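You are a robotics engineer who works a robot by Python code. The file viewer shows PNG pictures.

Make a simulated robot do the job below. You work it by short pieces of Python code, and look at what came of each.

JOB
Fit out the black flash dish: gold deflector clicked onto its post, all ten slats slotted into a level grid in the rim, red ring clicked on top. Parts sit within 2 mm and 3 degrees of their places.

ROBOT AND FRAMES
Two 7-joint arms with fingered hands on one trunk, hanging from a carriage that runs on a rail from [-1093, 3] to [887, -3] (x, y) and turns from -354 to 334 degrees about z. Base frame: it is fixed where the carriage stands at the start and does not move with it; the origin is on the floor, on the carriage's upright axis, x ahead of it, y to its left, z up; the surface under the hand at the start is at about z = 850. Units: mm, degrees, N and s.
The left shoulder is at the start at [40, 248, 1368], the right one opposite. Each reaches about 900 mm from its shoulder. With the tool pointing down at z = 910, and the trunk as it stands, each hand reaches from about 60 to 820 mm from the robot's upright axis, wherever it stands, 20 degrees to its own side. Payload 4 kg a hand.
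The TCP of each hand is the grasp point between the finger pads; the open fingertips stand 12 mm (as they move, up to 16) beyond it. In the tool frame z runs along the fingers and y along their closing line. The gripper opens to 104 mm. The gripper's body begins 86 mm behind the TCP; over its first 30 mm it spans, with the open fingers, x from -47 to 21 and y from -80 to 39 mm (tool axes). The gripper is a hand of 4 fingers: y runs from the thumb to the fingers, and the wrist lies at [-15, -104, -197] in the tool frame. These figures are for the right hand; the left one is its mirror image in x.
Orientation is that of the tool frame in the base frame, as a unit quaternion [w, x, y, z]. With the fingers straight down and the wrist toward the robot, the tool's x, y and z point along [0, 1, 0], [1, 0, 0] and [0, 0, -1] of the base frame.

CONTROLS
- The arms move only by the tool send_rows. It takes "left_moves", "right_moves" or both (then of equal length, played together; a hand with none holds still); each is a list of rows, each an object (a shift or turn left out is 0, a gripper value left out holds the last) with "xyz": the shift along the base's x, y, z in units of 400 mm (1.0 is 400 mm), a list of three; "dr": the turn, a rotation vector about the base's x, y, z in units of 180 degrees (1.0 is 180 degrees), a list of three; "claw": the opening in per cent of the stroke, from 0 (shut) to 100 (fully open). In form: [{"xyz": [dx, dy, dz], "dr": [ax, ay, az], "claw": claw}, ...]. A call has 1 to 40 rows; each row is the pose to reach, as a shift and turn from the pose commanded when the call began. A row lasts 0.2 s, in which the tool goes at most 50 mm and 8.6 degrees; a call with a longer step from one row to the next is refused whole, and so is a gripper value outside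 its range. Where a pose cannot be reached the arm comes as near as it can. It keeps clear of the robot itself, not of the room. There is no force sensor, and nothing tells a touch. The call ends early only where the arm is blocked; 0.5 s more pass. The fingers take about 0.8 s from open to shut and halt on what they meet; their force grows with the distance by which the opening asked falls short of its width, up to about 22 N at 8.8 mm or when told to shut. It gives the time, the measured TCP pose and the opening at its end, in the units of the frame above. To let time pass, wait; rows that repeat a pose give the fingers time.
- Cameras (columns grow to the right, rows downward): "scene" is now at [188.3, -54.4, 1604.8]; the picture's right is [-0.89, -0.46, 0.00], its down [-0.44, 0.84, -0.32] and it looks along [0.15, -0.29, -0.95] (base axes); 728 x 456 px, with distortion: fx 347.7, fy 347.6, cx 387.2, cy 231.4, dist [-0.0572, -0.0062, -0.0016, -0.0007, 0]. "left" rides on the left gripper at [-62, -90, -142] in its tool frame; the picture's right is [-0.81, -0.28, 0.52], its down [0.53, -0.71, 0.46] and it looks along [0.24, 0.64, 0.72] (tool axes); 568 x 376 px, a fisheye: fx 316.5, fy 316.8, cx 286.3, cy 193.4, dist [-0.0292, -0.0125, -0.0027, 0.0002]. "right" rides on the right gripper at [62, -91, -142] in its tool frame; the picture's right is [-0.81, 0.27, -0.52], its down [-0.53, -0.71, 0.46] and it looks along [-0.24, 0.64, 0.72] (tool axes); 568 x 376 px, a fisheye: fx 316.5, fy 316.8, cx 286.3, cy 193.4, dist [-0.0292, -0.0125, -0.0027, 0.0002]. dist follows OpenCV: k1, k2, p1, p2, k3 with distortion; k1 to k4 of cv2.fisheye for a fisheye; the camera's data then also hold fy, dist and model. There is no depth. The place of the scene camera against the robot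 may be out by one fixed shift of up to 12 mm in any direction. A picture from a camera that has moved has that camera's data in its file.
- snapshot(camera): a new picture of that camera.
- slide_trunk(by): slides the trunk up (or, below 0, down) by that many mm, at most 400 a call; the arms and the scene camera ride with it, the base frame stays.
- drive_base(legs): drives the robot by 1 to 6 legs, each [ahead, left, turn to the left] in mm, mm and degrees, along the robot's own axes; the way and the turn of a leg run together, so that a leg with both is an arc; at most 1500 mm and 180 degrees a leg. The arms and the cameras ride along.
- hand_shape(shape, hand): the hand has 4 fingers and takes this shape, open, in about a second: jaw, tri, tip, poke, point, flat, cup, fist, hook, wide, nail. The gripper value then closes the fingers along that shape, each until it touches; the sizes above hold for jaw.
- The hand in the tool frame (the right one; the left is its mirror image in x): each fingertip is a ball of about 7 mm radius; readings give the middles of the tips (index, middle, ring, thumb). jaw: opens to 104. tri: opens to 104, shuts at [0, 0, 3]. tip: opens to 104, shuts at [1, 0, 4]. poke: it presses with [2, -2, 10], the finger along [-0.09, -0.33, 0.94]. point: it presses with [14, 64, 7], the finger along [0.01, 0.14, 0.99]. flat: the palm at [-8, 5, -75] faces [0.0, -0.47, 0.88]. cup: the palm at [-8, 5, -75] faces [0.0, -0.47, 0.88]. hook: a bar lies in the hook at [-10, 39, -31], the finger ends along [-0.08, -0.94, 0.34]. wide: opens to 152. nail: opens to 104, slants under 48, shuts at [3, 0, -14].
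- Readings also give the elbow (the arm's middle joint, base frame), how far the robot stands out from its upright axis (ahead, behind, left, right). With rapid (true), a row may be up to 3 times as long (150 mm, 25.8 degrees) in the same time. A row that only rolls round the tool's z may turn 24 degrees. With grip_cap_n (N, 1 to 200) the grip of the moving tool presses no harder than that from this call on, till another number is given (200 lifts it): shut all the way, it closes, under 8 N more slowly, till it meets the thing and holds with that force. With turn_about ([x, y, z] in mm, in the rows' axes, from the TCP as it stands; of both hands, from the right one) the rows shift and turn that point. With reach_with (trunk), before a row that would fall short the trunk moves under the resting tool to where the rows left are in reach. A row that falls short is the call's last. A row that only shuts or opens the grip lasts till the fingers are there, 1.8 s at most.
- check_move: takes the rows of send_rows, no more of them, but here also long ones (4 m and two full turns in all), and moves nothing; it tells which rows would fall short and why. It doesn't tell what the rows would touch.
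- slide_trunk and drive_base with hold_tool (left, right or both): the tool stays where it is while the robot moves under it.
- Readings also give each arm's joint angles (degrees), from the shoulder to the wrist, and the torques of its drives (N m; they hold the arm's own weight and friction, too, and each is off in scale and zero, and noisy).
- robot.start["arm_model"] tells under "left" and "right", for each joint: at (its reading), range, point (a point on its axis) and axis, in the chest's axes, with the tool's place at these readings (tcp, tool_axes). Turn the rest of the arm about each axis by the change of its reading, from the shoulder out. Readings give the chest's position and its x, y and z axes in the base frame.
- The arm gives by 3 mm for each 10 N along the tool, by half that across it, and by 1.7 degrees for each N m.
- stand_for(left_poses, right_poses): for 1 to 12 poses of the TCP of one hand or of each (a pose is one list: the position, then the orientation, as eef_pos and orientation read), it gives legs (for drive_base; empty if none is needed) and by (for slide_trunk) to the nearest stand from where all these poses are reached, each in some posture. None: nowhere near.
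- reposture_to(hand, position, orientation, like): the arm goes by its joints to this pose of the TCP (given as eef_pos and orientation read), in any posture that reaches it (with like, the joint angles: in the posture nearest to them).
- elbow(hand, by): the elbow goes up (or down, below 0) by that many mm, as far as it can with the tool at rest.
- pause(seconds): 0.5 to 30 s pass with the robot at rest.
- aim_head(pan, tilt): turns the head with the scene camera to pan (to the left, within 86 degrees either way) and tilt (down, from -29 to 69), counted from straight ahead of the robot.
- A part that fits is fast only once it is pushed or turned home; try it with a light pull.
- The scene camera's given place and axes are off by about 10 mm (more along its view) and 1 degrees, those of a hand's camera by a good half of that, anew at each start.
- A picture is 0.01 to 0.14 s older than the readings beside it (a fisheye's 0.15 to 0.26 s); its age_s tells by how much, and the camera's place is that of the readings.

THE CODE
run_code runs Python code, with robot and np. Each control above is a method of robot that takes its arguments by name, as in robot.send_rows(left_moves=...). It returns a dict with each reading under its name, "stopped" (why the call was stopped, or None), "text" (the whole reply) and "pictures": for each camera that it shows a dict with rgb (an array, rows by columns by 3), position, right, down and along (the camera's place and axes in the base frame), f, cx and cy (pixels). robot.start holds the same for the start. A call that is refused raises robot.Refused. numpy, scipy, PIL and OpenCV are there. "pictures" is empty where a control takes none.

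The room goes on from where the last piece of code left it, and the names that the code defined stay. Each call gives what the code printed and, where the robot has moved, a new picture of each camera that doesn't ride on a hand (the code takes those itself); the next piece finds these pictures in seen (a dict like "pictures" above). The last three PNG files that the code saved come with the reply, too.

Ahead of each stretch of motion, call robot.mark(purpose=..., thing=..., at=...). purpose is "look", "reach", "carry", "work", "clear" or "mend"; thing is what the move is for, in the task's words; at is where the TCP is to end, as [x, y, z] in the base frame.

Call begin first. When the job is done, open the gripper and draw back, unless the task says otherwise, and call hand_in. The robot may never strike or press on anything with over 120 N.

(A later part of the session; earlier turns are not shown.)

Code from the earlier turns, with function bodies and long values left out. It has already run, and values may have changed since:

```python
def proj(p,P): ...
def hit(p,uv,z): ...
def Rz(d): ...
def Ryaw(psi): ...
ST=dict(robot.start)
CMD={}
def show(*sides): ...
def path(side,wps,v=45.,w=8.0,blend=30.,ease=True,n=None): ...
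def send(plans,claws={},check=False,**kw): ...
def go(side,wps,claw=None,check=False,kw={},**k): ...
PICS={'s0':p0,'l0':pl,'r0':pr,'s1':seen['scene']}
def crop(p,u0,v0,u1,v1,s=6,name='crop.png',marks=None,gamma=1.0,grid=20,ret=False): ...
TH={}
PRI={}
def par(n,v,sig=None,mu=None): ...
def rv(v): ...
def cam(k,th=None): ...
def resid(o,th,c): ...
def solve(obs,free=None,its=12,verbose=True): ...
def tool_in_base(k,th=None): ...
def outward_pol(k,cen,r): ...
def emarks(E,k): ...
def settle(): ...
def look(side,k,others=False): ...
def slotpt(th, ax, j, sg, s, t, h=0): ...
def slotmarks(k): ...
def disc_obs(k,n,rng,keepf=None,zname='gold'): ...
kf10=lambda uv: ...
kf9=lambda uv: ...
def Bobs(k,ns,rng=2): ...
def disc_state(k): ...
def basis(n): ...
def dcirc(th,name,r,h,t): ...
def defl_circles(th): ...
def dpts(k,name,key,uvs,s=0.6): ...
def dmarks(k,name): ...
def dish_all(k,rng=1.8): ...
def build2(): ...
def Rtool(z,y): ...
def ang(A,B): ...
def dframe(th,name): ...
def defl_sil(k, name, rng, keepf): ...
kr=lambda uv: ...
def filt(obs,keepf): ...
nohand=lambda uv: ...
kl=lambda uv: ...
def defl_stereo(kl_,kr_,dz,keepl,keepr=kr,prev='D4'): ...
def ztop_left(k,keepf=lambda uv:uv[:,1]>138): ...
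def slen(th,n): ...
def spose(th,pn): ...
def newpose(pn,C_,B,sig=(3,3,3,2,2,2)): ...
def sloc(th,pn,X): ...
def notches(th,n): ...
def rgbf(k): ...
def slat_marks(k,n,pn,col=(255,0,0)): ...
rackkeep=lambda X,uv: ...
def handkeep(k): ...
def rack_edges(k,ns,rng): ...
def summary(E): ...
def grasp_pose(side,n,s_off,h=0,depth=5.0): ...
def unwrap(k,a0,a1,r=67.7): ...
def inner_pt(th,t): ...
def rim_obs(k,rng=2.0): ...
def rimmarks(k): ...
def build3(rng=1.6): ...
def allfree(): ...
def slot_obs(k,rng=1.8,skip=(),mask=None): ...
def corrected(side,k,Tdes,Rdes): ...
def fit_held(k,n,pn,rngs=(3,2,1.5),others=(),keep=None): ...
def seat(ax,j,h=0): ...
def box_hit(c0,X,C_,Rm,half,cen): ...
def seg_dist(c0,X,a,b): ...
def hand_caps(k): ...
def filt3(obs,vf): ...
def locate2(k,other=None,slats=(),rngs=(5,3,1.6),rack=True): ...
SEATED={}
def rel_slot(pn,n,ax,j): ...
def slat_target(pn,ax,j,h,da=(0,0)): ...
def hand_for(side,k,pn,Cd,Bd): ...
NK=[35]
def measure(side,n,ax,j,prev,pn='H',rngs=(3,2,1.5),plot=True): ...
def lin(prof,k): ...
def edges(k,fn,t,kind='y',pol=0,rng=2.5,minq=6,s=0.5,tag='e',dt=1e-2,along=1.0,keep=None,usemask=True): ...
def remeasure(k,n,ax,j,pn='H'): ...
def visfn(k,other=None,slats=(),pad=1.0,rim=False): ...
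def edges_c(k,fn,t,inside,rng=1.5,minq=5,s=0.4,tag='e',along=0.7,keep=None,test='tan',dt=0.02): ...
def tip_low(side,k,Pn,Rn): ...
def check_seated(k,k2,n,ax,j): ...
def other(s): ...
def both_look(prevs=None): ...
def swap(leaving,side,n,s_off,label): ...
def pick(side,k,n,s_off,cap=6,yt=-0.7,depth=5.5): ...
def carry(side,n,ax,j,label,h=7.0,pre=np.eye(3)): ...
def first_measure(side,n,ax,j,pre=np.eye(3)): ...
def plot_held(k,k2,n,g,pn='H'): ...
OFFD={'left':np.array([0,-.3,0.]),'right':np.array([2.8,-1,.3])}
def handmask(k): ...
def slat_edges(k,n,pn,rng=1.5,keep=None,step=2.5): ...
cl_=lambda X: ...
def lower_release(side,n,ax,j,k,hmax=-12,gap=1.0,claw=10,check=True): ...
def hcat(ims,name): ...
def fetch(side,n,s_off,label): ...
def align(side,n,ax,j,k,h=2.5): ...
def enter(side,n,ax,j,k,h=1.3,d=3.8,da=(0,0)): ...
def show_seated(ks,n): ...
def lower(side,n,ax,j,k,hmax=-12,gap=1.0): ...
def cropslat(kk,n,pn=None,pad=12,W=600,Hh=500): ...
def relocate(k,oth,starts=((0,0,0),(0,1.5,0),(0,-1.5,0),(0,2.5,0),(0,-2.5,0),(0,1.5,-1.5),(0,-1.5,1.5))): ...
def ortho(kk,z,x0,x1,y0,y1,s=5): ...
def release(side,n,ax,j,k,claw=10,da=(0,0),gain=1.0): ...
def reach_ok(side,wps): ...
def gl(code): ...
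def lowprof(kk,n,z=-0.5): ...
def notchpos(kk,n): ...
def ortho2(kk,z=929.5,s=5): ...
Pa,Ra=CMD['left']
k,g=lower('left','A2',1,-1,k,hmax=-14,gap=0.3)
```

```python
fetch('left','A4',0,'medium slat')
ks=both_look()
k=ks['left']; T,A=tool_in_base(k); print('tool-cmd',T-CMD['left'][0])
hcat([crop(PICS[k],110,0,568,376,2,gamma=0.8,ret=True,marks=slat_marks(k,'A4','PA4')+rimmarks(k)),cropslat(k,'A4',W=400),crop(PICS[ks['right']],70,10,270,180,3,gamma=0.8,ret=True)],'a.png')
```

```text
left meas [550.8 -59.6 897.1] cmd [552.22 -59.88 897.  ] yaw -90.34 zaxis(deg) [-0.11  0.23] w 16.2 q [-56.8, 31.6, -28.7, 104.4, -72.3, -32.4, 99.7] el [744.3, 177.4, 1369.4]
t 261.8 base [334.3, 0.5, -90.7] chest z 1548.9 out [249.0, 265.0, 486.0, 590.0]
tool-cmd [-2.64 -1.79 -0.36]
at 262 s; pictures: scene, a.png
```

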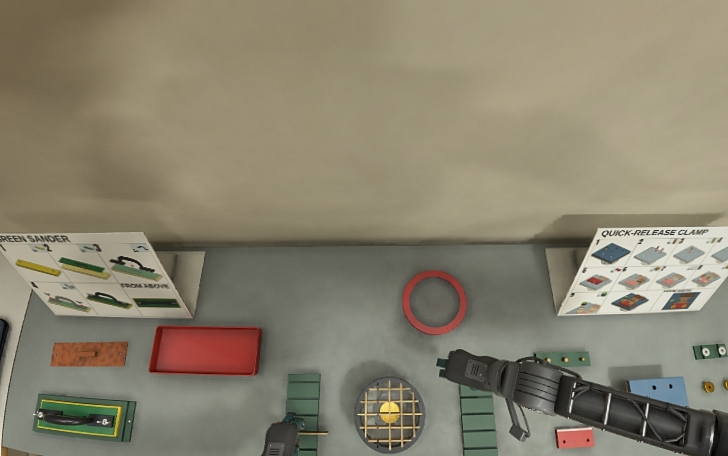

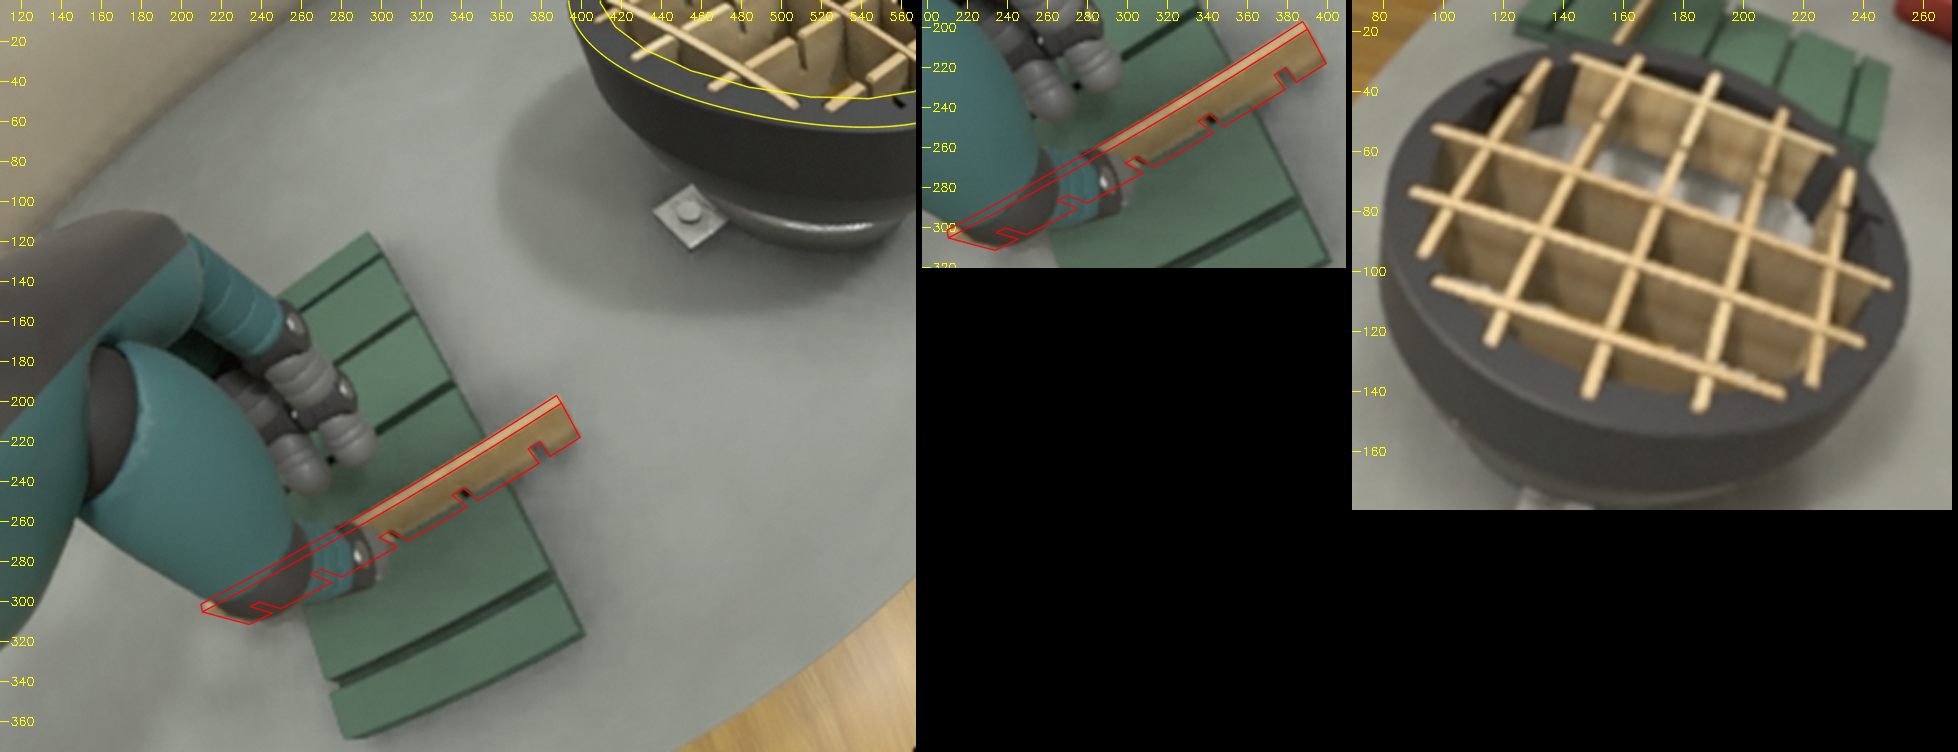

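```python
OFFD['left']=np.array([2.3,-1.2,-0.8])
pick('left',k,'A4',0,cap=6,yt=-1.0,depth=5.3)
carry('left','A4',1,1,'medium slat',h=9)
k,g=first_measure('left','A4',1,1)
```

```text
gripped [[-8.2, 5.0, 5.4], [8.6, 5.8, 3.6], [24.9, -6.8, -57.0], [0.1, -8.6, 2.6]] 0.1
left meas [ 360.8 -106.5  963. ] cmd [ 360.57 -107.22  963.06] yaw 179.84 zaxis(deg) [ 0.08 -0.08] w 0.1 q [12.8, 44.8, -91.6, 115.3, 14.7, -33.7, -4.0] el [787.4, -105.3, 1303.7]
t 268.6 base [334.3, 0.5, -90.7] chest z 1549.3 out [249.0, 94.0, 521.0, 590.0]
[[-8.1, 5.7, 4.0], [8.6, 5.8, 3.6], [25.2, -4.6, -66.3], [0.0, -8.2, 2.9]]
A4: along -3.80 | across ends -2.02 0.86 | bottom height ends 13.83 6.76 | roll 3.33 pitch 3.06 yaw 1.14
  inliers 207 in tool [-1.18  0.39 -2.49] turn in grip [ 3.36 -3.39 -1.12] tool-cmd [ 1.68  0.06 -0.39]
at 269 s; pictures: scene, a.png
```

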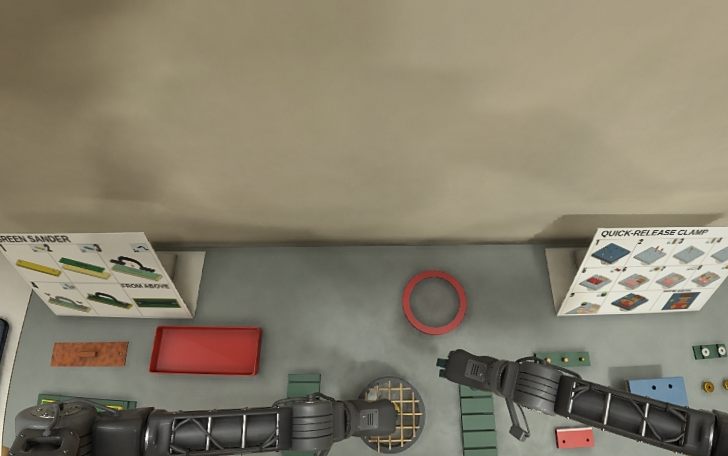

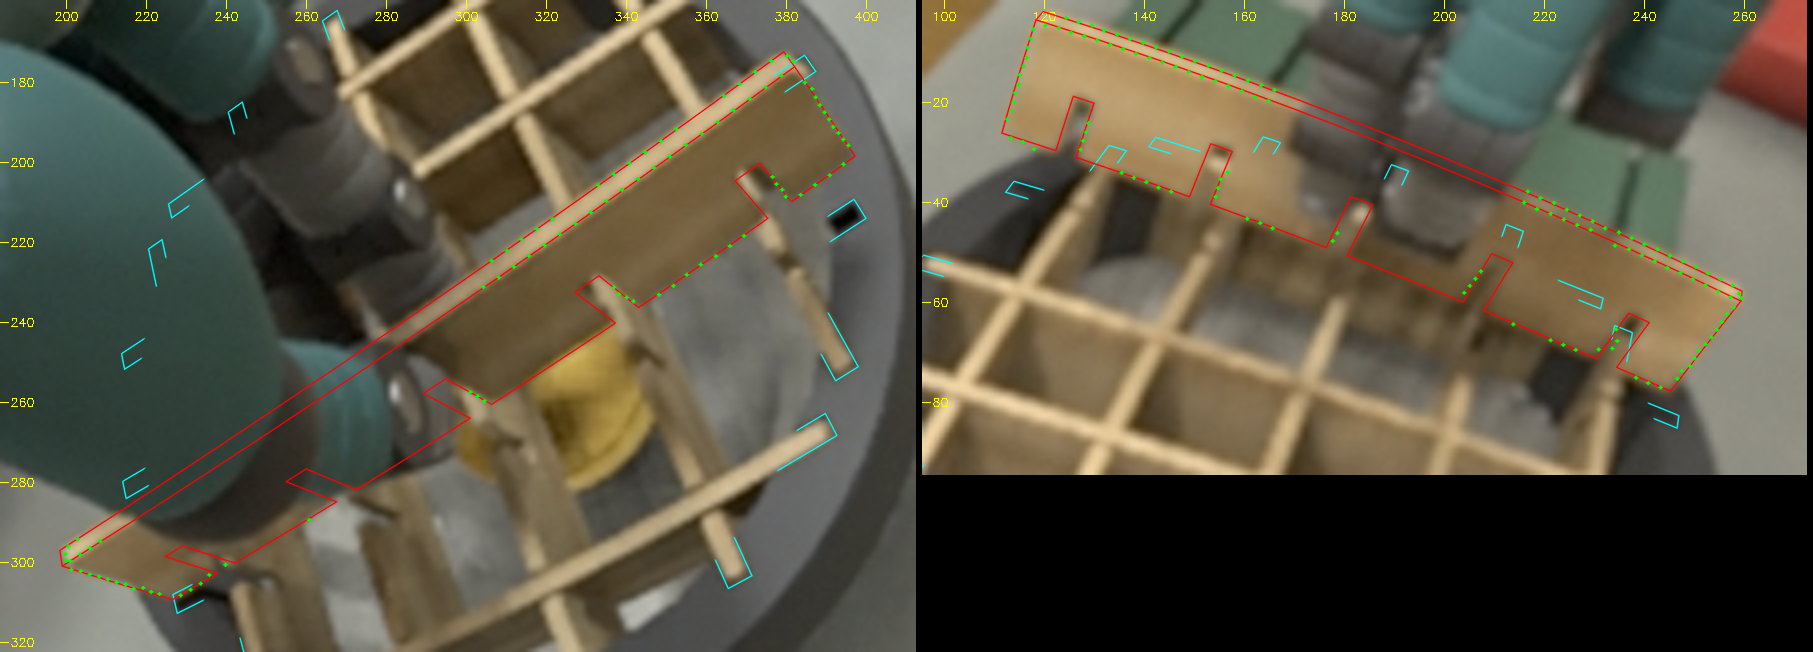

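```python
k,g=align('left','A4',1,1,k,h=2.6)
```

```text
A4: along 0.24 | across ends 0.25 0.11 | bottom height ends 3.56 2.83 | roll 0.40 pitch 0.31 yaw -0.06
  moved in grip [0.08 0.01 0.15] [ 0.25  0.1  -0.09] sd [0.06 0.05 0.04 0.2  0.05 0.04] tool-cmd [ 1.61 -0.32  0.05]
at 270 s; pictures: scene, a.png
```

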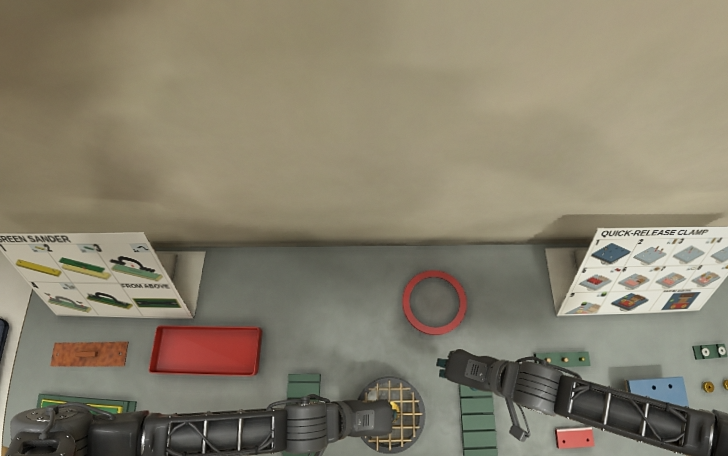

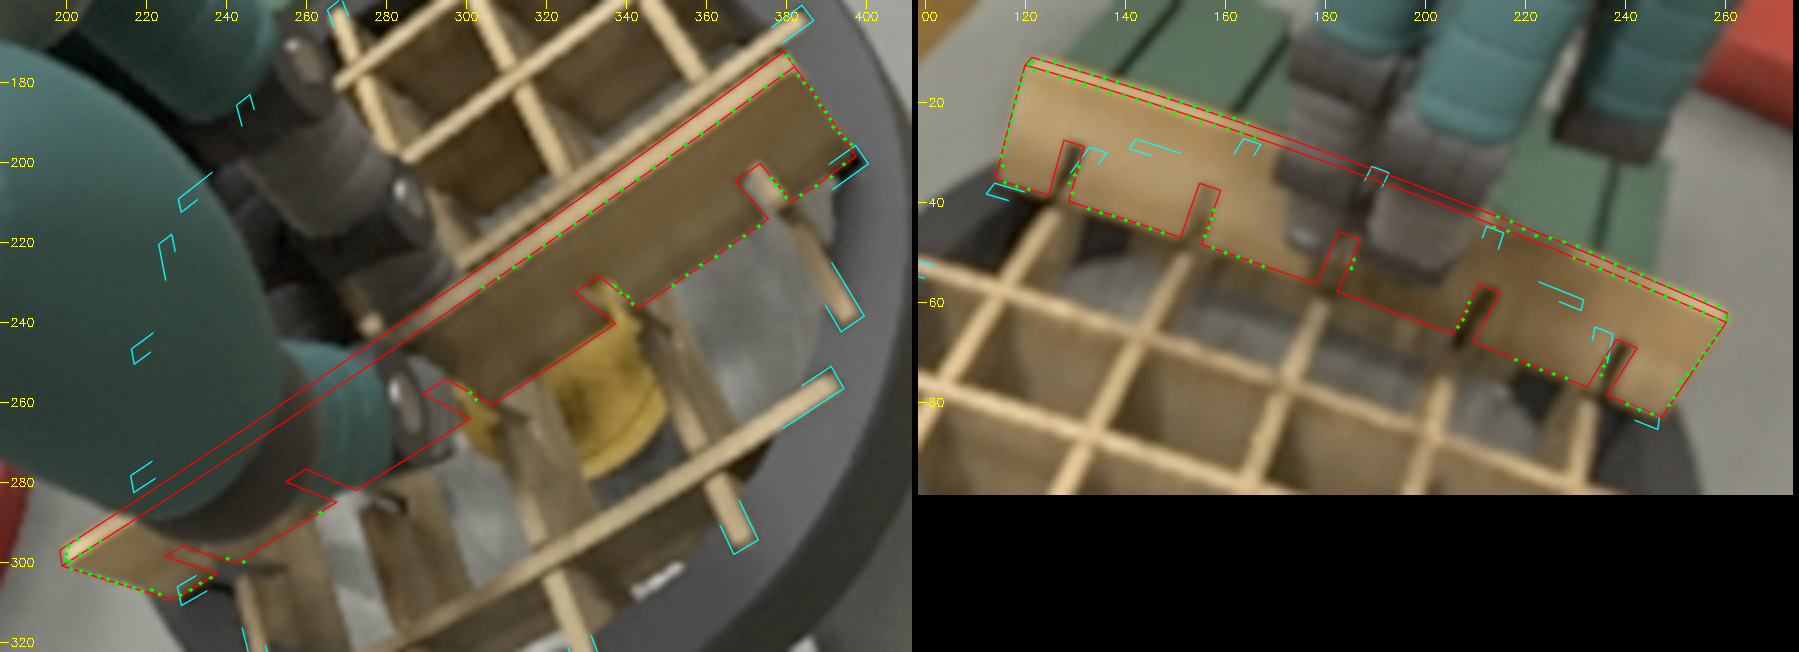

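```python
Pa,Ra=CMD['left']
go('left',[(Pa+[-0.1,0.1,-4.9],Ra)],v=2.0,w=1.0); settle()
k,g=measure('left','A4',1,1,k)
```

```text
A4: along 0.45 | across ends 0.38 -0.11 | bottom height ends -2.09 -3.35 | roll -0.10 pitch 0.54 yaw -0.21
  moved in grip [-0.05 -0.24 -0.35] [-0.53  0.2  -0.15] sd [0.05 0.05 0.04 0.21 0.06 0.05] tool-cmd [ 1.93 -0.48 -0.61]
at 272 s; pictures: scene, a.png
```

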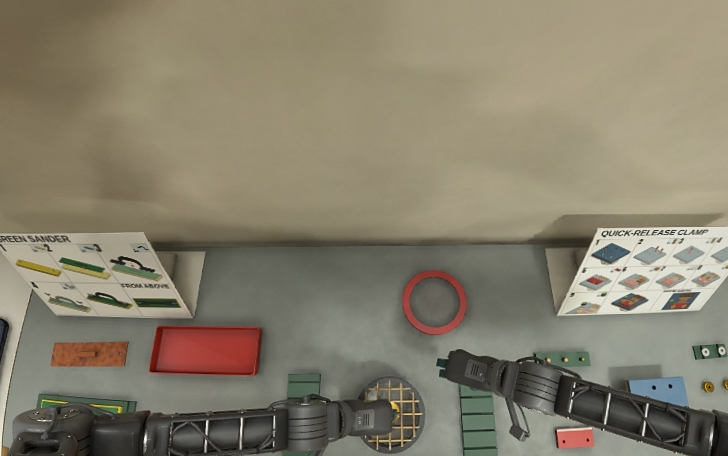

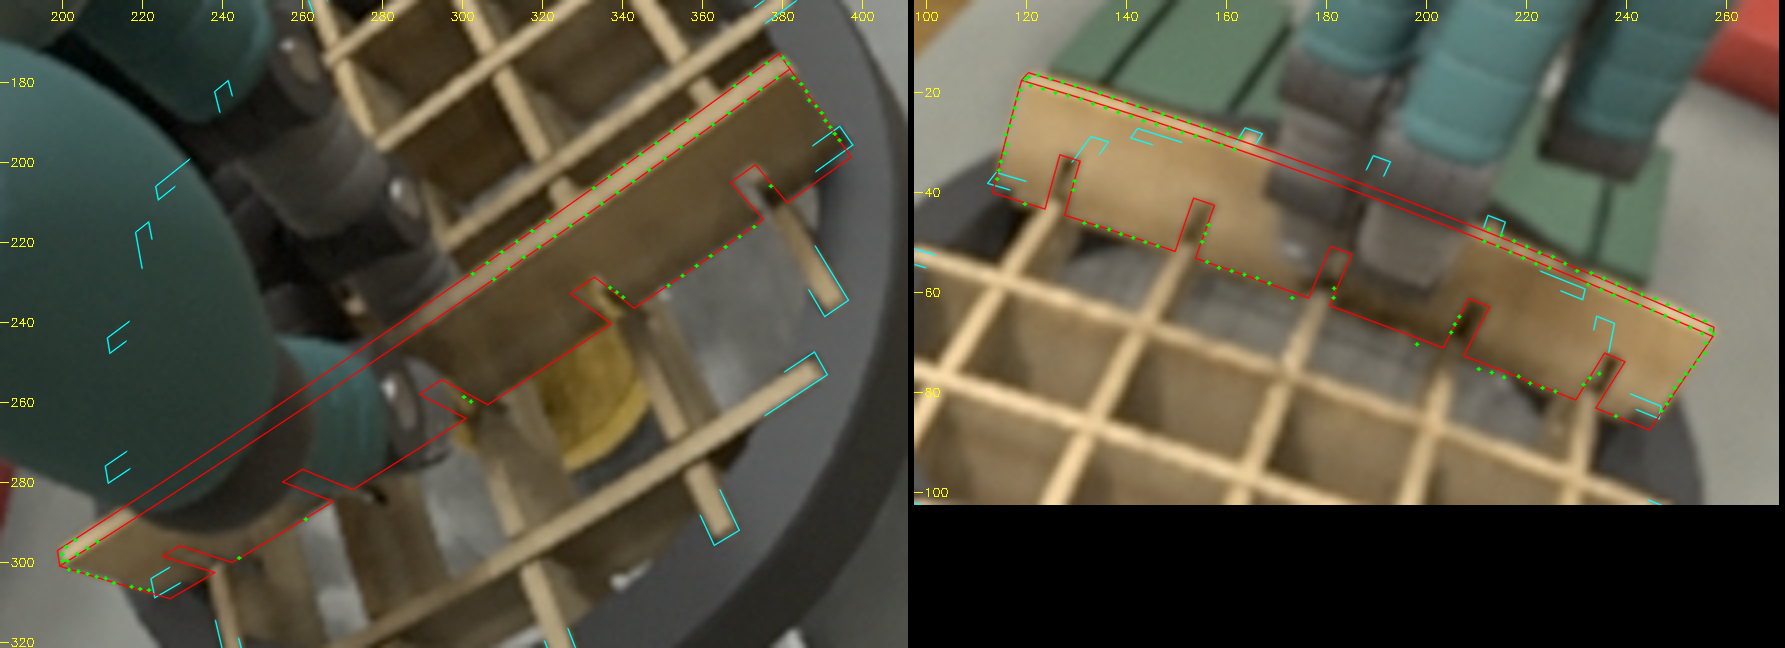

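```python
k,g=lower('left','A4',1,1,k,hmax=-14,gap=0.3)
```

```text
insert to -9.265558656332086 step [-0.17  0.66 -6.53]
A4: along -0.47 | across ends 0.29 -0.01 | bottom height ends -8.68 -8.28 | roll 1.19 pitch -0.17 yaw -0.13
  moved in grip [-0.02  0.07 -0.04] [ 1.17 -0.18  0.11] sd [0.05 0.06 0.05 0.22 0.06 0.05] tool-cmd [1.57 0.   0.21]
at 273 s; pictures: scene, a.png
```

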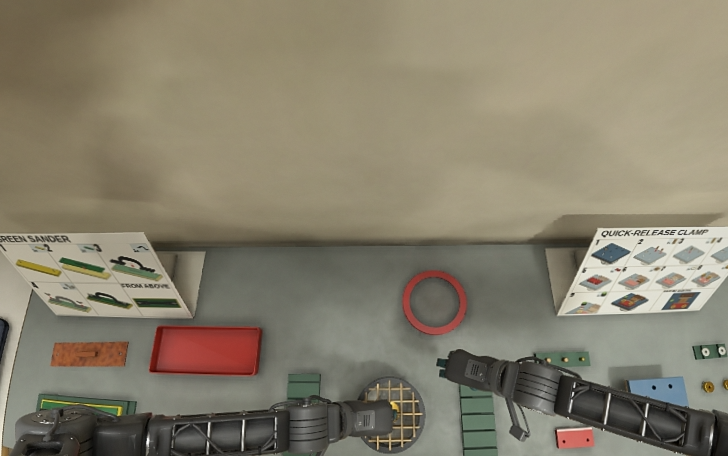

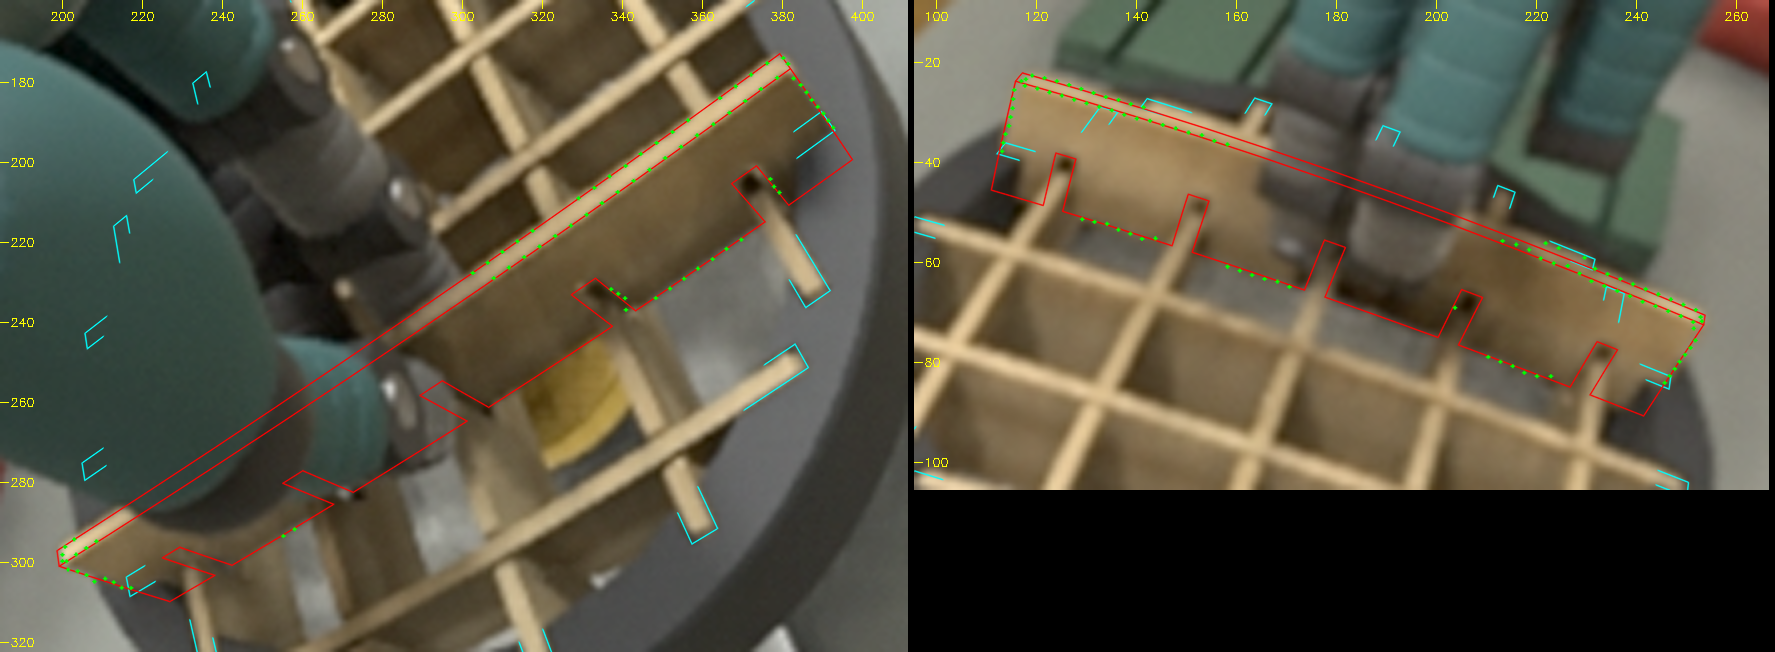

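```python
ks,g=release('left','A4',1,1,k,da=(0.0,-0.2))
```

```text
step [ 0.13 -0.54  0.  ]
A4: along -0.11 | across ends -0.53 -0.76 | bottom height ends -25.28 -25.07 | roll -0.51 pitch -0.09 yaw -0.10
  points 77 sd [0.12 0.2  0.11 0.3  0.14 0.16]
at 275 s; pictures: scene, a.png
```

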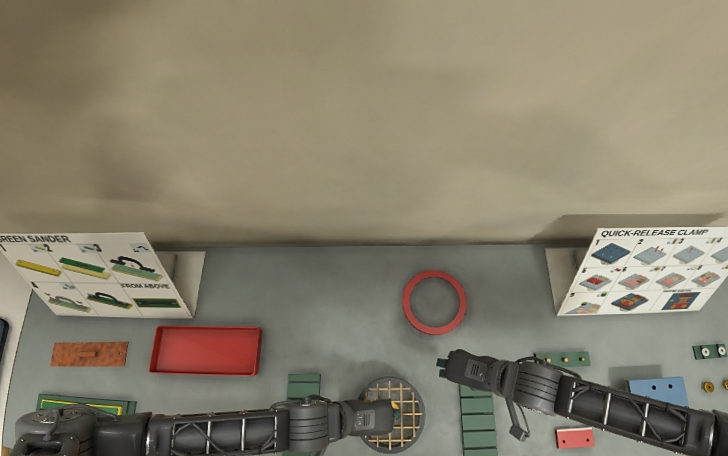

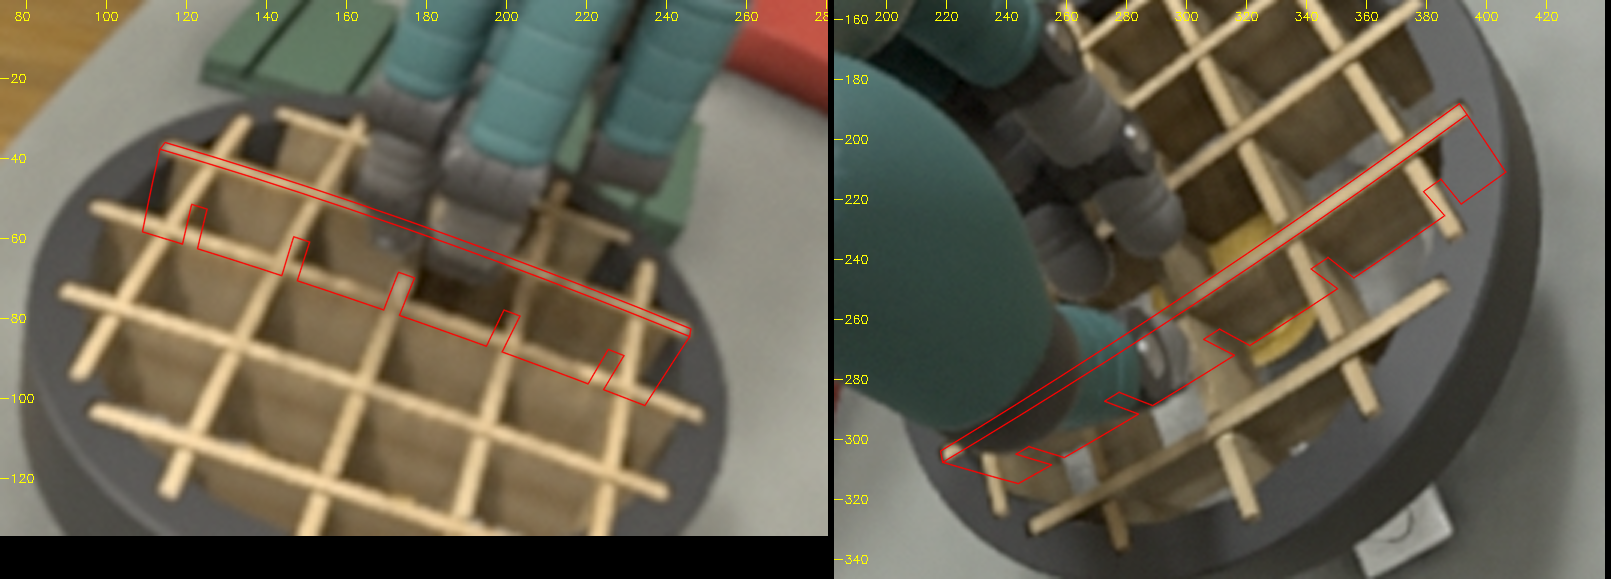

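```python
print({a:TH[a] for a in ('ring','rt','dg','dg2')})
kk='r80'
hcat([crop(PICS[kk],130,20,310,145,6,gamma=0.7,ret=True)],'a.png')
```

```text
{'ring': array([ 213.54, -371.98,  863.35,   85.18,   67.11]), 'rt': array([13.2]), 'dg': array([78.6 , 67.72, 26.89, 73.  ]), 'dg2': array([79.66,  1.11, 78.66])}
at 275 s; pictures: a.png
```

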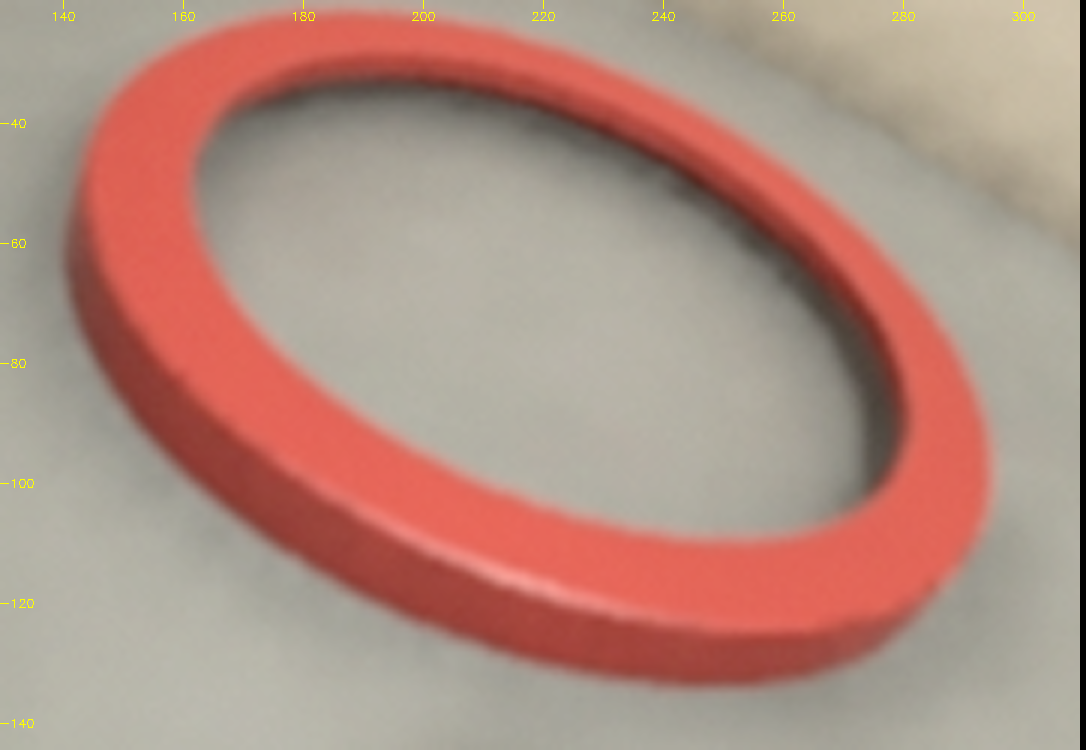

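```python
sc=seen['scene']
try:
    print('sign base',hit(sc,[[549,250],[560,300],[570,312]],850),'sign top',hit(sc,[[596,228]],1000))
except Exception as e_: print('hit',e_)
def ringpose(side,cen,ztop,tilt=5.0,r=75.2,dz=0.0):
    """TCP pose for a pinch of the ring's wall; tilt lowers the thumb"""
    psi=0 if side=='right' else -180; out=np.array([-1.,0,0]) if side=='right' else np.array([1.,0,0])
    Rg=Ryaw(psi); Rg=Rg@rv([tilt,0,0])
    if (Rg@np.array([0,-1.,0]))[2]>0: Rg=Ryaw(psi)@rv([-tilt,0,0])
    return np.r_[cen[:2],ztop]+out*r+[0,0,dz],Rg
for s in ('left','right'):
    P_,R_=ringpose(s,TH['ring'],863.35); print(s,P_,R_)
    Pd,Rd=ringpose(s,TH['dish'],935)
    print(reach_ok(s,[(P_+[0,0,110],R_),(P_,R_),(P_+[0,0,100],R_),(Pd+[0,0,25],Rd),(Pd,Rd)]))
```

```text
sign base [[-141.31 -527.78  850.  ]
 [-146.64 -383.15  850.  ]
 [-168.7  -349.69  850.  ]] sign top [[-198.56 -534.93 1000.  ]]
left [ 288.74 -371.98  863.35] [[ 0.   -1.   -0.09]
 [-1.   -0.   -0.  ]
 [ 0.    0.09 -1.  ]]
every row is in reach
left fingertips at the last pose, as now bent (base frame): [[400.0, -100.0, 932.0], [399.0, -118.0, 932.0], [424.0, -133.0, 990.0], [426.0, -109.0, 931.0]]
right [ 138.34 -371.98  863.35] [[ 0.    1.    0.09]
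 [ 1.    0.    0.  ]
 [ 0.    0.09 -1.  ]]
every row is in reach
right fingertips at the last pose, as now bent (base frame): [[279.0, -99.0, 932.0], [279.0, -116.0, 932.0], [251.0, -133.0, 989.0], [246.0, -108.0, 930.0]]
at 275 s; pictures: scene
```

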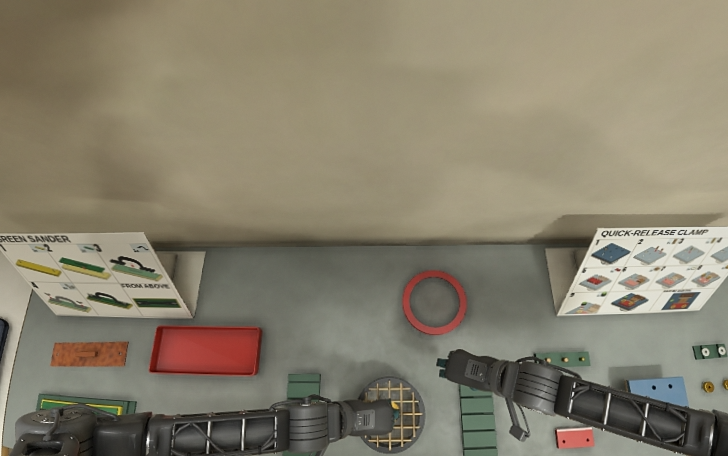

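```python
for n,(ax,j) in SEATED.items(): par('G'+n,[0,0,-0.4],[0.4,0.4,0.4])      # across at both ends, height
par('gw',[2.93],[0.3])
def gridpt(th,n,t,sd):
    ax,j=SEATED[n]; Cs=slotpt(th,ax,j,1,0.,0.,0.); B_=Rz(th['dish'][3]+90*ax); L_=slen(th,n); v=th['G'+n]; u=t/L_+0.5
    return Cs+np.stack([t,v[0]*(1-u)+v[1]*u+sd*th['gw'][0]/2,v[2]+0*t],-1)@B_.T
def grid_obs(k,rng=1.5,rmax=200,names=None):
    out=[]; c=cam(k); p_=TH['dg'][2]
    for n in (names or SEATED):
        ax,j=SEATED[n]; L_=slen(TH,n); t=np.arange(-L_/2+2.5,L_/2-2.4,3.0); t=t-t.mean()
        t=t[(np.abs((t+p_/2)%p_-p_/2)>4.5)&(np.hypot(t,j*p_)<rmax)]
        if not len(t): continue
        for sd in (1,-1):
            fn=lambda th,t,n=n,sd=sd:gridpt(th,n,t,sd)
            uv=proj(c,fn(TH,t)); tg=proj(c,fn(TH,t+.01))-uv; nr=np.c_[-tg[:,1],tg[:,0]]; ins=proj(c,gridpt(TH,n,t,0))-uv
            out+=edges(k,fn,t,'y',np.sign((nr*ins).sum(1).mean()),rng,minq=5,s=0.6,tag='grid')
    return out
print([(kk,PICS[kk]['cmd'][0].round().tolist()) for kk in list(PICS)[-26:]])
use={'l80':('r80',['A1','B2','B4','A5','A3','B3','B5']),'r88':('l88',[n for n in SEATED if n not in('A2','A4')]),'r97':('l97',[n for n in SEATED if n!='A4'])}
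use[ks['left']]=(ks['right'],list(SEATED)); use[ks['right']]=(ks['left'],list(SEATED))
use['r87']=('l87',use['r88'][1]); use['l87']=('r87',use['r88'][1]); use['l96']=('r96',use['r97'][1])
for rng in (2,1.3):
    ob=[]
    for kk,(oo,nm) in use.items():
        vf=visfn(kk,oo); ob+=filt3(grid_obs(kk,rng,names=nm),vf)+filt3(rim_obs(kk,1.6),vf)
    sd=solve(ob,free=['G'+n for n in SEATED]+['gw']+['d_'+kk for kk in use],verbose=False,its=5)
for n in SEATED: print(n,SEATED[n],TH['G'+n],sd['G'+n])
print(TH['gw'])
for kk in use:
    r_=np.concatenate([resid(o,TH,cam(kk))*o[4] for o in ob if o[0]==kk and o[5]=='grid']); print(kk,len(r_),np.median(np.abs(r_)).round(2),TH['d_'+kk])
```

```text
[('l90', [308.0, -106.0, 952.0]), ('r90', [186.0, -195.0, 968.0]), ('l91', [308.0, -106.0, 955.0]), ('r91', [186.0, -195.0, 968.0]), ('l92', [308.0, -107.0, 956.0]), ('r92', [186.0, -195.0, 968.0]), ('l93', [308.0, -106.0, 953.0]), ('r93', [186.0, -195.0, 968.0]), ('l94', [309.0, -105.0, 950.0]), ('r94', [186.0, -195.0, 968.0]), ('l95', [308.0, -106.0, 943.0]), ('r95', [186.0, -195.0, 968.0]), ('l96', [307.0, -106.0, 943.0]), ('r96', [186.0, -195.0, 968.0]), ('l97', [552.0, -60.0, 897.0]), ('r97', [186.0, -195.0, 968.0]), ('l98', [361.0, -107.0, 963.0]), ('r98', [186.0, -195.0, 968.0]), ('l99', [362.0, -110.0, 955.0]), ('r99', [186.0, -195.0, 968.0]), ('l100', [362.0, -110.0, 951.0]), ('r100', [186.0, -195.0, 968.0]), ('l101', [362.0, -109.0, 944.0]), ('r101', [186.0, -195.0, 968.0]), ('l102', [362.0, -110.0, 944.0]), ('r102', [186.0, -195.0, 968.0])]
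A1 (0, -2) [-0.18  0.09 -0.35] [0.11 0.12 0.18]
B2 (0, -1) [-0.17 -0.03 -0.52] [0.1  0.11 0.17]
B4 (0, 0) [-0.42 -0.26 -0.63] [0.09 0.1  0.19]
A5 (0, 1) [-0.09 -0.22 -0.78] [0.09 0.09 0.17]
A3 (0, 2) [-0.25 -0.14 -0.62] [0.08 0.08 0.19]
B3 (1, 2) [ 0.29 -0.03 -0.33] [0.11 0.1  0.07]
B5 (1, -2) [-0.57 -0.62  0.1 ] [0.11 0.1  0.07]
B1 (1, 0) [-0.12 -0.26 -0.04] [0.13 0.11 0.06]
A2 (1, -1) [-0.34 -0.57  0.09] [0.16 0.11 0.07]
A4 (1, 1) [-0.25 -0.31 -0.15] [0.22 0.15 0.11]
[2.92]
l80 352 0.15 [-0.08 -0.24 -0.16 -0.03  0.03 -0.09]
r88 184 0.11 [ 1.73 -1.73  1.44  0.29  0.22 -0.05]
r97 472 0.12 [ 1.98 -1.26  2.18  0.16  0.4  -0.03]
l102 269 0.11 [ 1.03 -0.   -0.45 -0.08 -0.08 -0.05]
r102 451 0.14 [ 2.02 -2.    2.5   0.26  0.45  0.09]
r87 416 0.1 [ 2.15 -1.73  1.79  0.26  0.35 -0.03]
l87 102 0.06 [-0.77 -1.35 -0.23  0.05  0.13 -0.14]
l96 239 0.11 [-0.31  0.64  0.46 -0.11 -0.21 -0.01]
at 275 s; pictures: none, as the robot has not moved
```

```python
par('lip',[4.8],[2.0])
def rgpt(th,r,z,t): return sloc(th,'RG',np.stack([r*np.cos(t),r*np.sin(t),z+0*t],-1))
def ring2_obs(k,rng=2.0,lip=True):
    t=np.linspace(0,2*np.pi,120,endpoint=False); C_,Rm=spose(TH,'RG'); G=TH['ring']; po=outward_pol(k,C_,G[3]); cp=cam(k)['position']
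    def fac(r):
        d=cp-rgpt(TH,r,0,t); d=(d/np.linalg.norm(d,axis=1)[:,None])@Rm; return d[:,0]*np.cos(t)+d[:,1]*np.sin(t)
    o=edges(k,lambda th,t:rgpt(th,th['ring'][3],0,t),t,'red',-po,rng,keep=fac(G[3])<-0.03,tag='ringo',s=0.6)
    o+=edges(k,lambda th,t:rgpt(th,th['ring'][4],0,t),t,'red',po,rng,keep=fac(G[4])>0.03,tag='ringi',s=0.6)
    o+=edges(k,lambda th,t:rgpt(th,th['ring'][3],-th['rt'][0],t),t,'red',-po,rng,keep=fac(G[3])>0.08,tag='ringb',s=0.7)
    if lip: o+=edges(k,lambda th,t:rgpt(th,th['ring'][4],-th['lip'][0],t),t,'red',po,rng,keep=fac(G[4])<-0.25,tag='ringl',s=1.0,minq=4)
    return o
def ringmarks2(k):
    t=np.linspace(0,2*np.pi,180); G=TH['ring']
    return [(proj(cam(k),rgpt(TH,r,z,t)),col,'l') for r,z,col in((G[3],0,(0,255,255)),(G[4],0,(0,255,255)),(G[3],-TH['rt'][0],(255,255,0)))]
newpose('RG',TH['ring'][:3],np.eye(3),(.3,.3,.2,.05,.05,.01))
PRE={s:ringpose(s,TH['ring'],864.0) for s in('left','right')}
OFR={'left':np.array([1.5,-0.5,-0.3]),'right':np.array([2.2,-0.5,0.0])}
tl=PRE['left'][0]+[0,0,17]-OFR['left']; tr=PRE['right'][0]+[0,0,17]-OFR['right']
robot.mark(purpose='reach',thing='red ring',at=[float(x) for x in tr])
Pl,Rl_=CMD['left']
pl=path('left',[(Pl+[0,0,22],None),(np.array([325,-245,965.]),PRE['left'][1]),(tl+[0,0,25],PRE['left'][1]),(tl,PRE['left'][1])],v=40,w=7.5,blend=25)
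pr=path('right',[(tr+[0,0,35],PRE['right'][1]),(tr,PRE['right'][1])],v=40,w=7.5,blend=25,n=len(pl))
print(len(pl),min(np.linalg.norm(a[0]-b[0]) for a,b in zip(pl,pr)))
t=send({'left':pl,'right':pr},{'left':[None,None,33],'right':33},check=True); print(t)
if t.startswith('every row'):
    send({'left':pl,'right':pr},{'left':[None,None,33],'right':33}); settle(); show()
    NK[0]+=1; ks={s:s[0]+str(NK[0]) for s in('left','right')}
    for s in ks: look(s,ks[s]); PRI['d_'+ks[s]]=(np.zeros(6),np.array([1.5,1.5,1.5,.15,.15,.15]))
    for rng in (5,3,1.6):
        ob=[]
        for s in ks: ob+=filt3(ring2_obs(ks[s],rng,lip=rng<4),visfn(ks[s],ks[other(s)]))
        solve(ob,free=['d_'+ks[s] for s in ks]+(['lip'] if rng<4 else []),verbose=rng<2,its=6)
    for s in ks: print(s,'tool-cmd',tool_in_base(ks[s])[0]-CMD[s][0],ST[s+'_fingertips'])
    hcat([crop(PICS[ks['right']],90,60,420,376,3,gamma=0.8,ret=True,marks=ringmarks2(ks['right'])+emarks(ob,ks['right'])),crop(PICS[ks['left']],150,60,480,376,3,gamma=0.8,ret=True,marks=ringmarks2(ks['left'])+emarks(ob,ks['left']))],'a.png')
```

```text
10 151.10029781572234
every row is in reach
left fingertips at the last pose, as now bent (base frame): [[275.0, -363.0, 878.0], [274.0, -381.0, 878.0], [299.0, -397.0, 936.0], [301.0, -372.0, 877.0]]
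right fingertips at the last pose, as now bent (base frame): [[153.0, -362.0, 878.0], [153.0, -379.0, 878.0], [125.0, -396.0, 935.0], [120.0, -371.0, 876.0]]
left meas [ 288.5 -371.   881.8] cmd [ 287.24 -371.48  881.3 ] yaw 179.90 zaxis(deg) [-5.02 -0.32] w 33.5 q [40.3, 15.6, -98.6, 60.9, 104.9, -21.0, -72.2] el [636.1, -249.0, 1302.7]
right meas [ 136.9 -370.8  880.7] cmd [ 136.14 -371.48  881.  ] yaw -0.08 zaxis(deg) [4.94 0.08] w 32.2 q [32.1, 40.8, -83.3, 66.9, 121.0, -36.2, -104.7] el [-106.9, -178.1, 1326.0]
t 278.4 base [334.3, 0.5, -90.7] chest z 1549.1 out [442.0, 94.0, 382.0, 507.0]
d_l103 [-0.64  1.91  0.35  0.08  0.08 -0.07] +- [0.34 0.54 0.63 0.13 0.11 0.14]
d_r103 [ 1.45 -0.06  0.02  0.01 -0.1   0.01] +- [0.32 0.53 0.6  0.13 0.1  0.14]
lip [4.29] +- [0.3]
left tool-cmd [0.74 0.35 0.08] [[-8.7, 24.0, 4.2], [9.2, 25.4, 4.1], [25.1, -6.7, -56.0], [0.0, -26.9, 3.4]]
right tool-cmd [ 2.71  1.42 -0.43] [[9.4, 24.0, 3.7], [-7.9, 24.4, 3.5], [-25.4, -7.5, -55.0], [-0.4, -25.0, 3.0]]
at 278 s; pictures: scene, a.png
```

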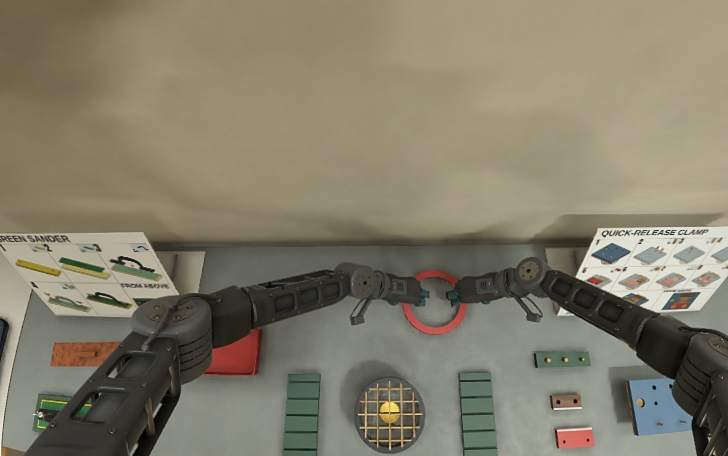

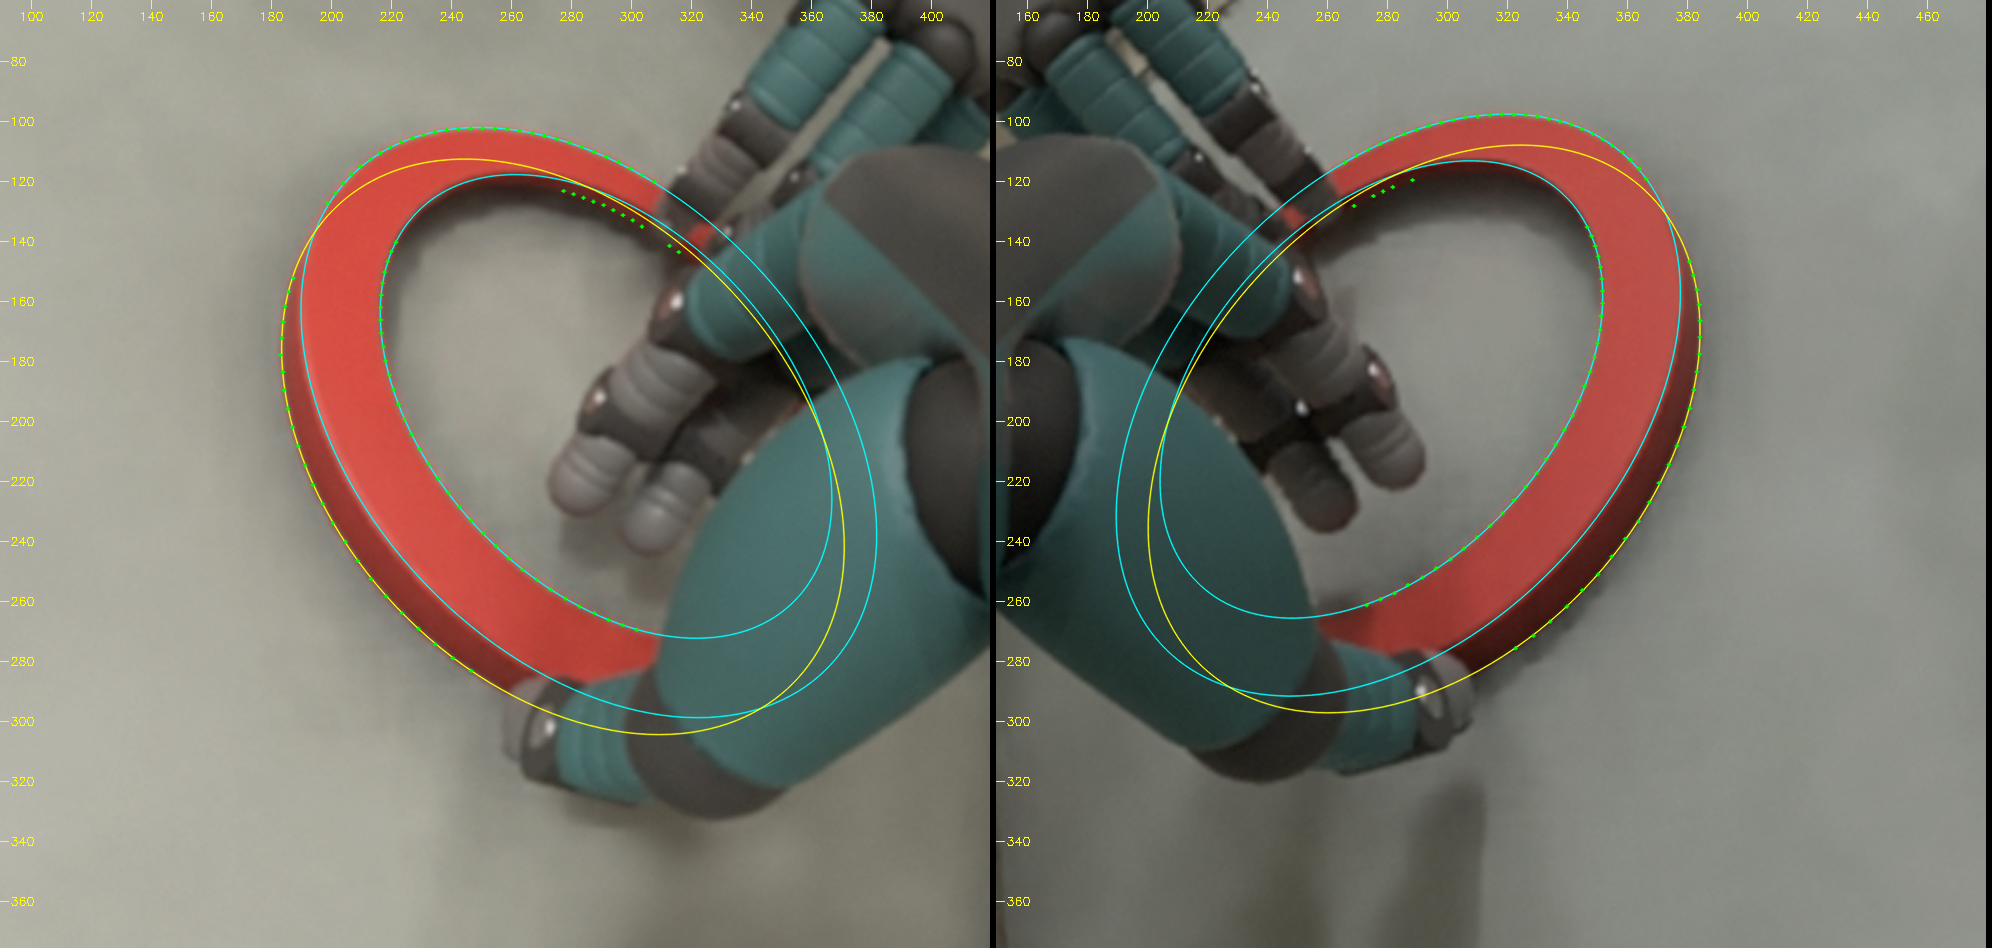

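```python
plans={}
for s in ks:
    Pg,Rg=ringpose(s,TH['ring'],863.5); Pn,Rn=corrected(s,ks[s],Pg,Rg)
    plans[s]=path(s,[(Pn+[0,0,9],Rn),(Pn,Rn)],v=7,blend=3,n=4)
send(plans); settle(); show()
def ring_look(locate=True):
    NK[0]+=1; ks={s:s[0]+str(NK[0]) for s in('left','right')}
    for s in ks: look(s,ks[s]); PRI['d_'+ks[s]]=(np.zeros(6),np.array([1.5,1.5,1.5,.15,.15,.15]))
    if locate:
        for rng in (4,2.5,1.6):
            ob=[]
            for s in ks: ob+=filt3(ring2_obs(ks[s],rng,lip=False),visfn(ks[s],ks[other(s)]))
            solve(ob,free=['d_'+ks[s] for s in ks],verbose=False,its=6)
        for s in ks:
            T,A=tool_in_base(ks[s]); tp=T+np.array(ST[s+'_fingertips'])[[0,1,3]]@A.T; C_,Rm=spose(TH,'RG'); q=(tp-C_)@Rm
            print(s,'tool-cmd',T-CMD[s][0],'tips r',np.hypot(q[:,0],q[:,1]),'z',q[:,2])
        hcat([crop(PICS[ks['right']],120,60,400,340,3,gamma=0.8,ret=True,marks=emarks(ob,ks['right'])),crop(PICS[ks['left']],170,60,450,340,3,gamma=0.8,ret=True,marks=emarks(ob,ks['left']))],'a.png')
    return ks
ks=ring_look()
```

```text
left meas [ 287.4 -372.8  864.5] cmd [ 288.   -372.33  863.42] yaw -179.90 zaxis(deg) [-4.78  0.56] w 34.1 q [37.2, 13.1, -94.7, 54.8, 107.5, -23.5, -78.7] el [621.1, -236.8, 1290.2]
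right meas [ 136.7 -374.4  864.8] cmd [ 135.64 -373.4   863.93] yaw -0.08 zaxis(deg) [4.78 0.08] w 33.5 q [31.9, 37.9, -83.7, 61.5, 123.9, -37.0, -108.6] el [-91.6, -178.8, 1318.7]
t 280.0 base [334.3, 0.5, -90.7] chest z 1548.8 out [447.0, 94.0, 365.0, 492.0]
left tool-cmd [0.57 0.88 0.7 ] tips r [51.58 50.12 99.68] z [-1.26 -1.22 -4.27]
right tool-cmd [1.99 0.24 0.25] tips r [ 52.33  52.11 101.06] z [-0.8  -0.59 -4.52]
at 280 s; pictures: scene, a.png
```

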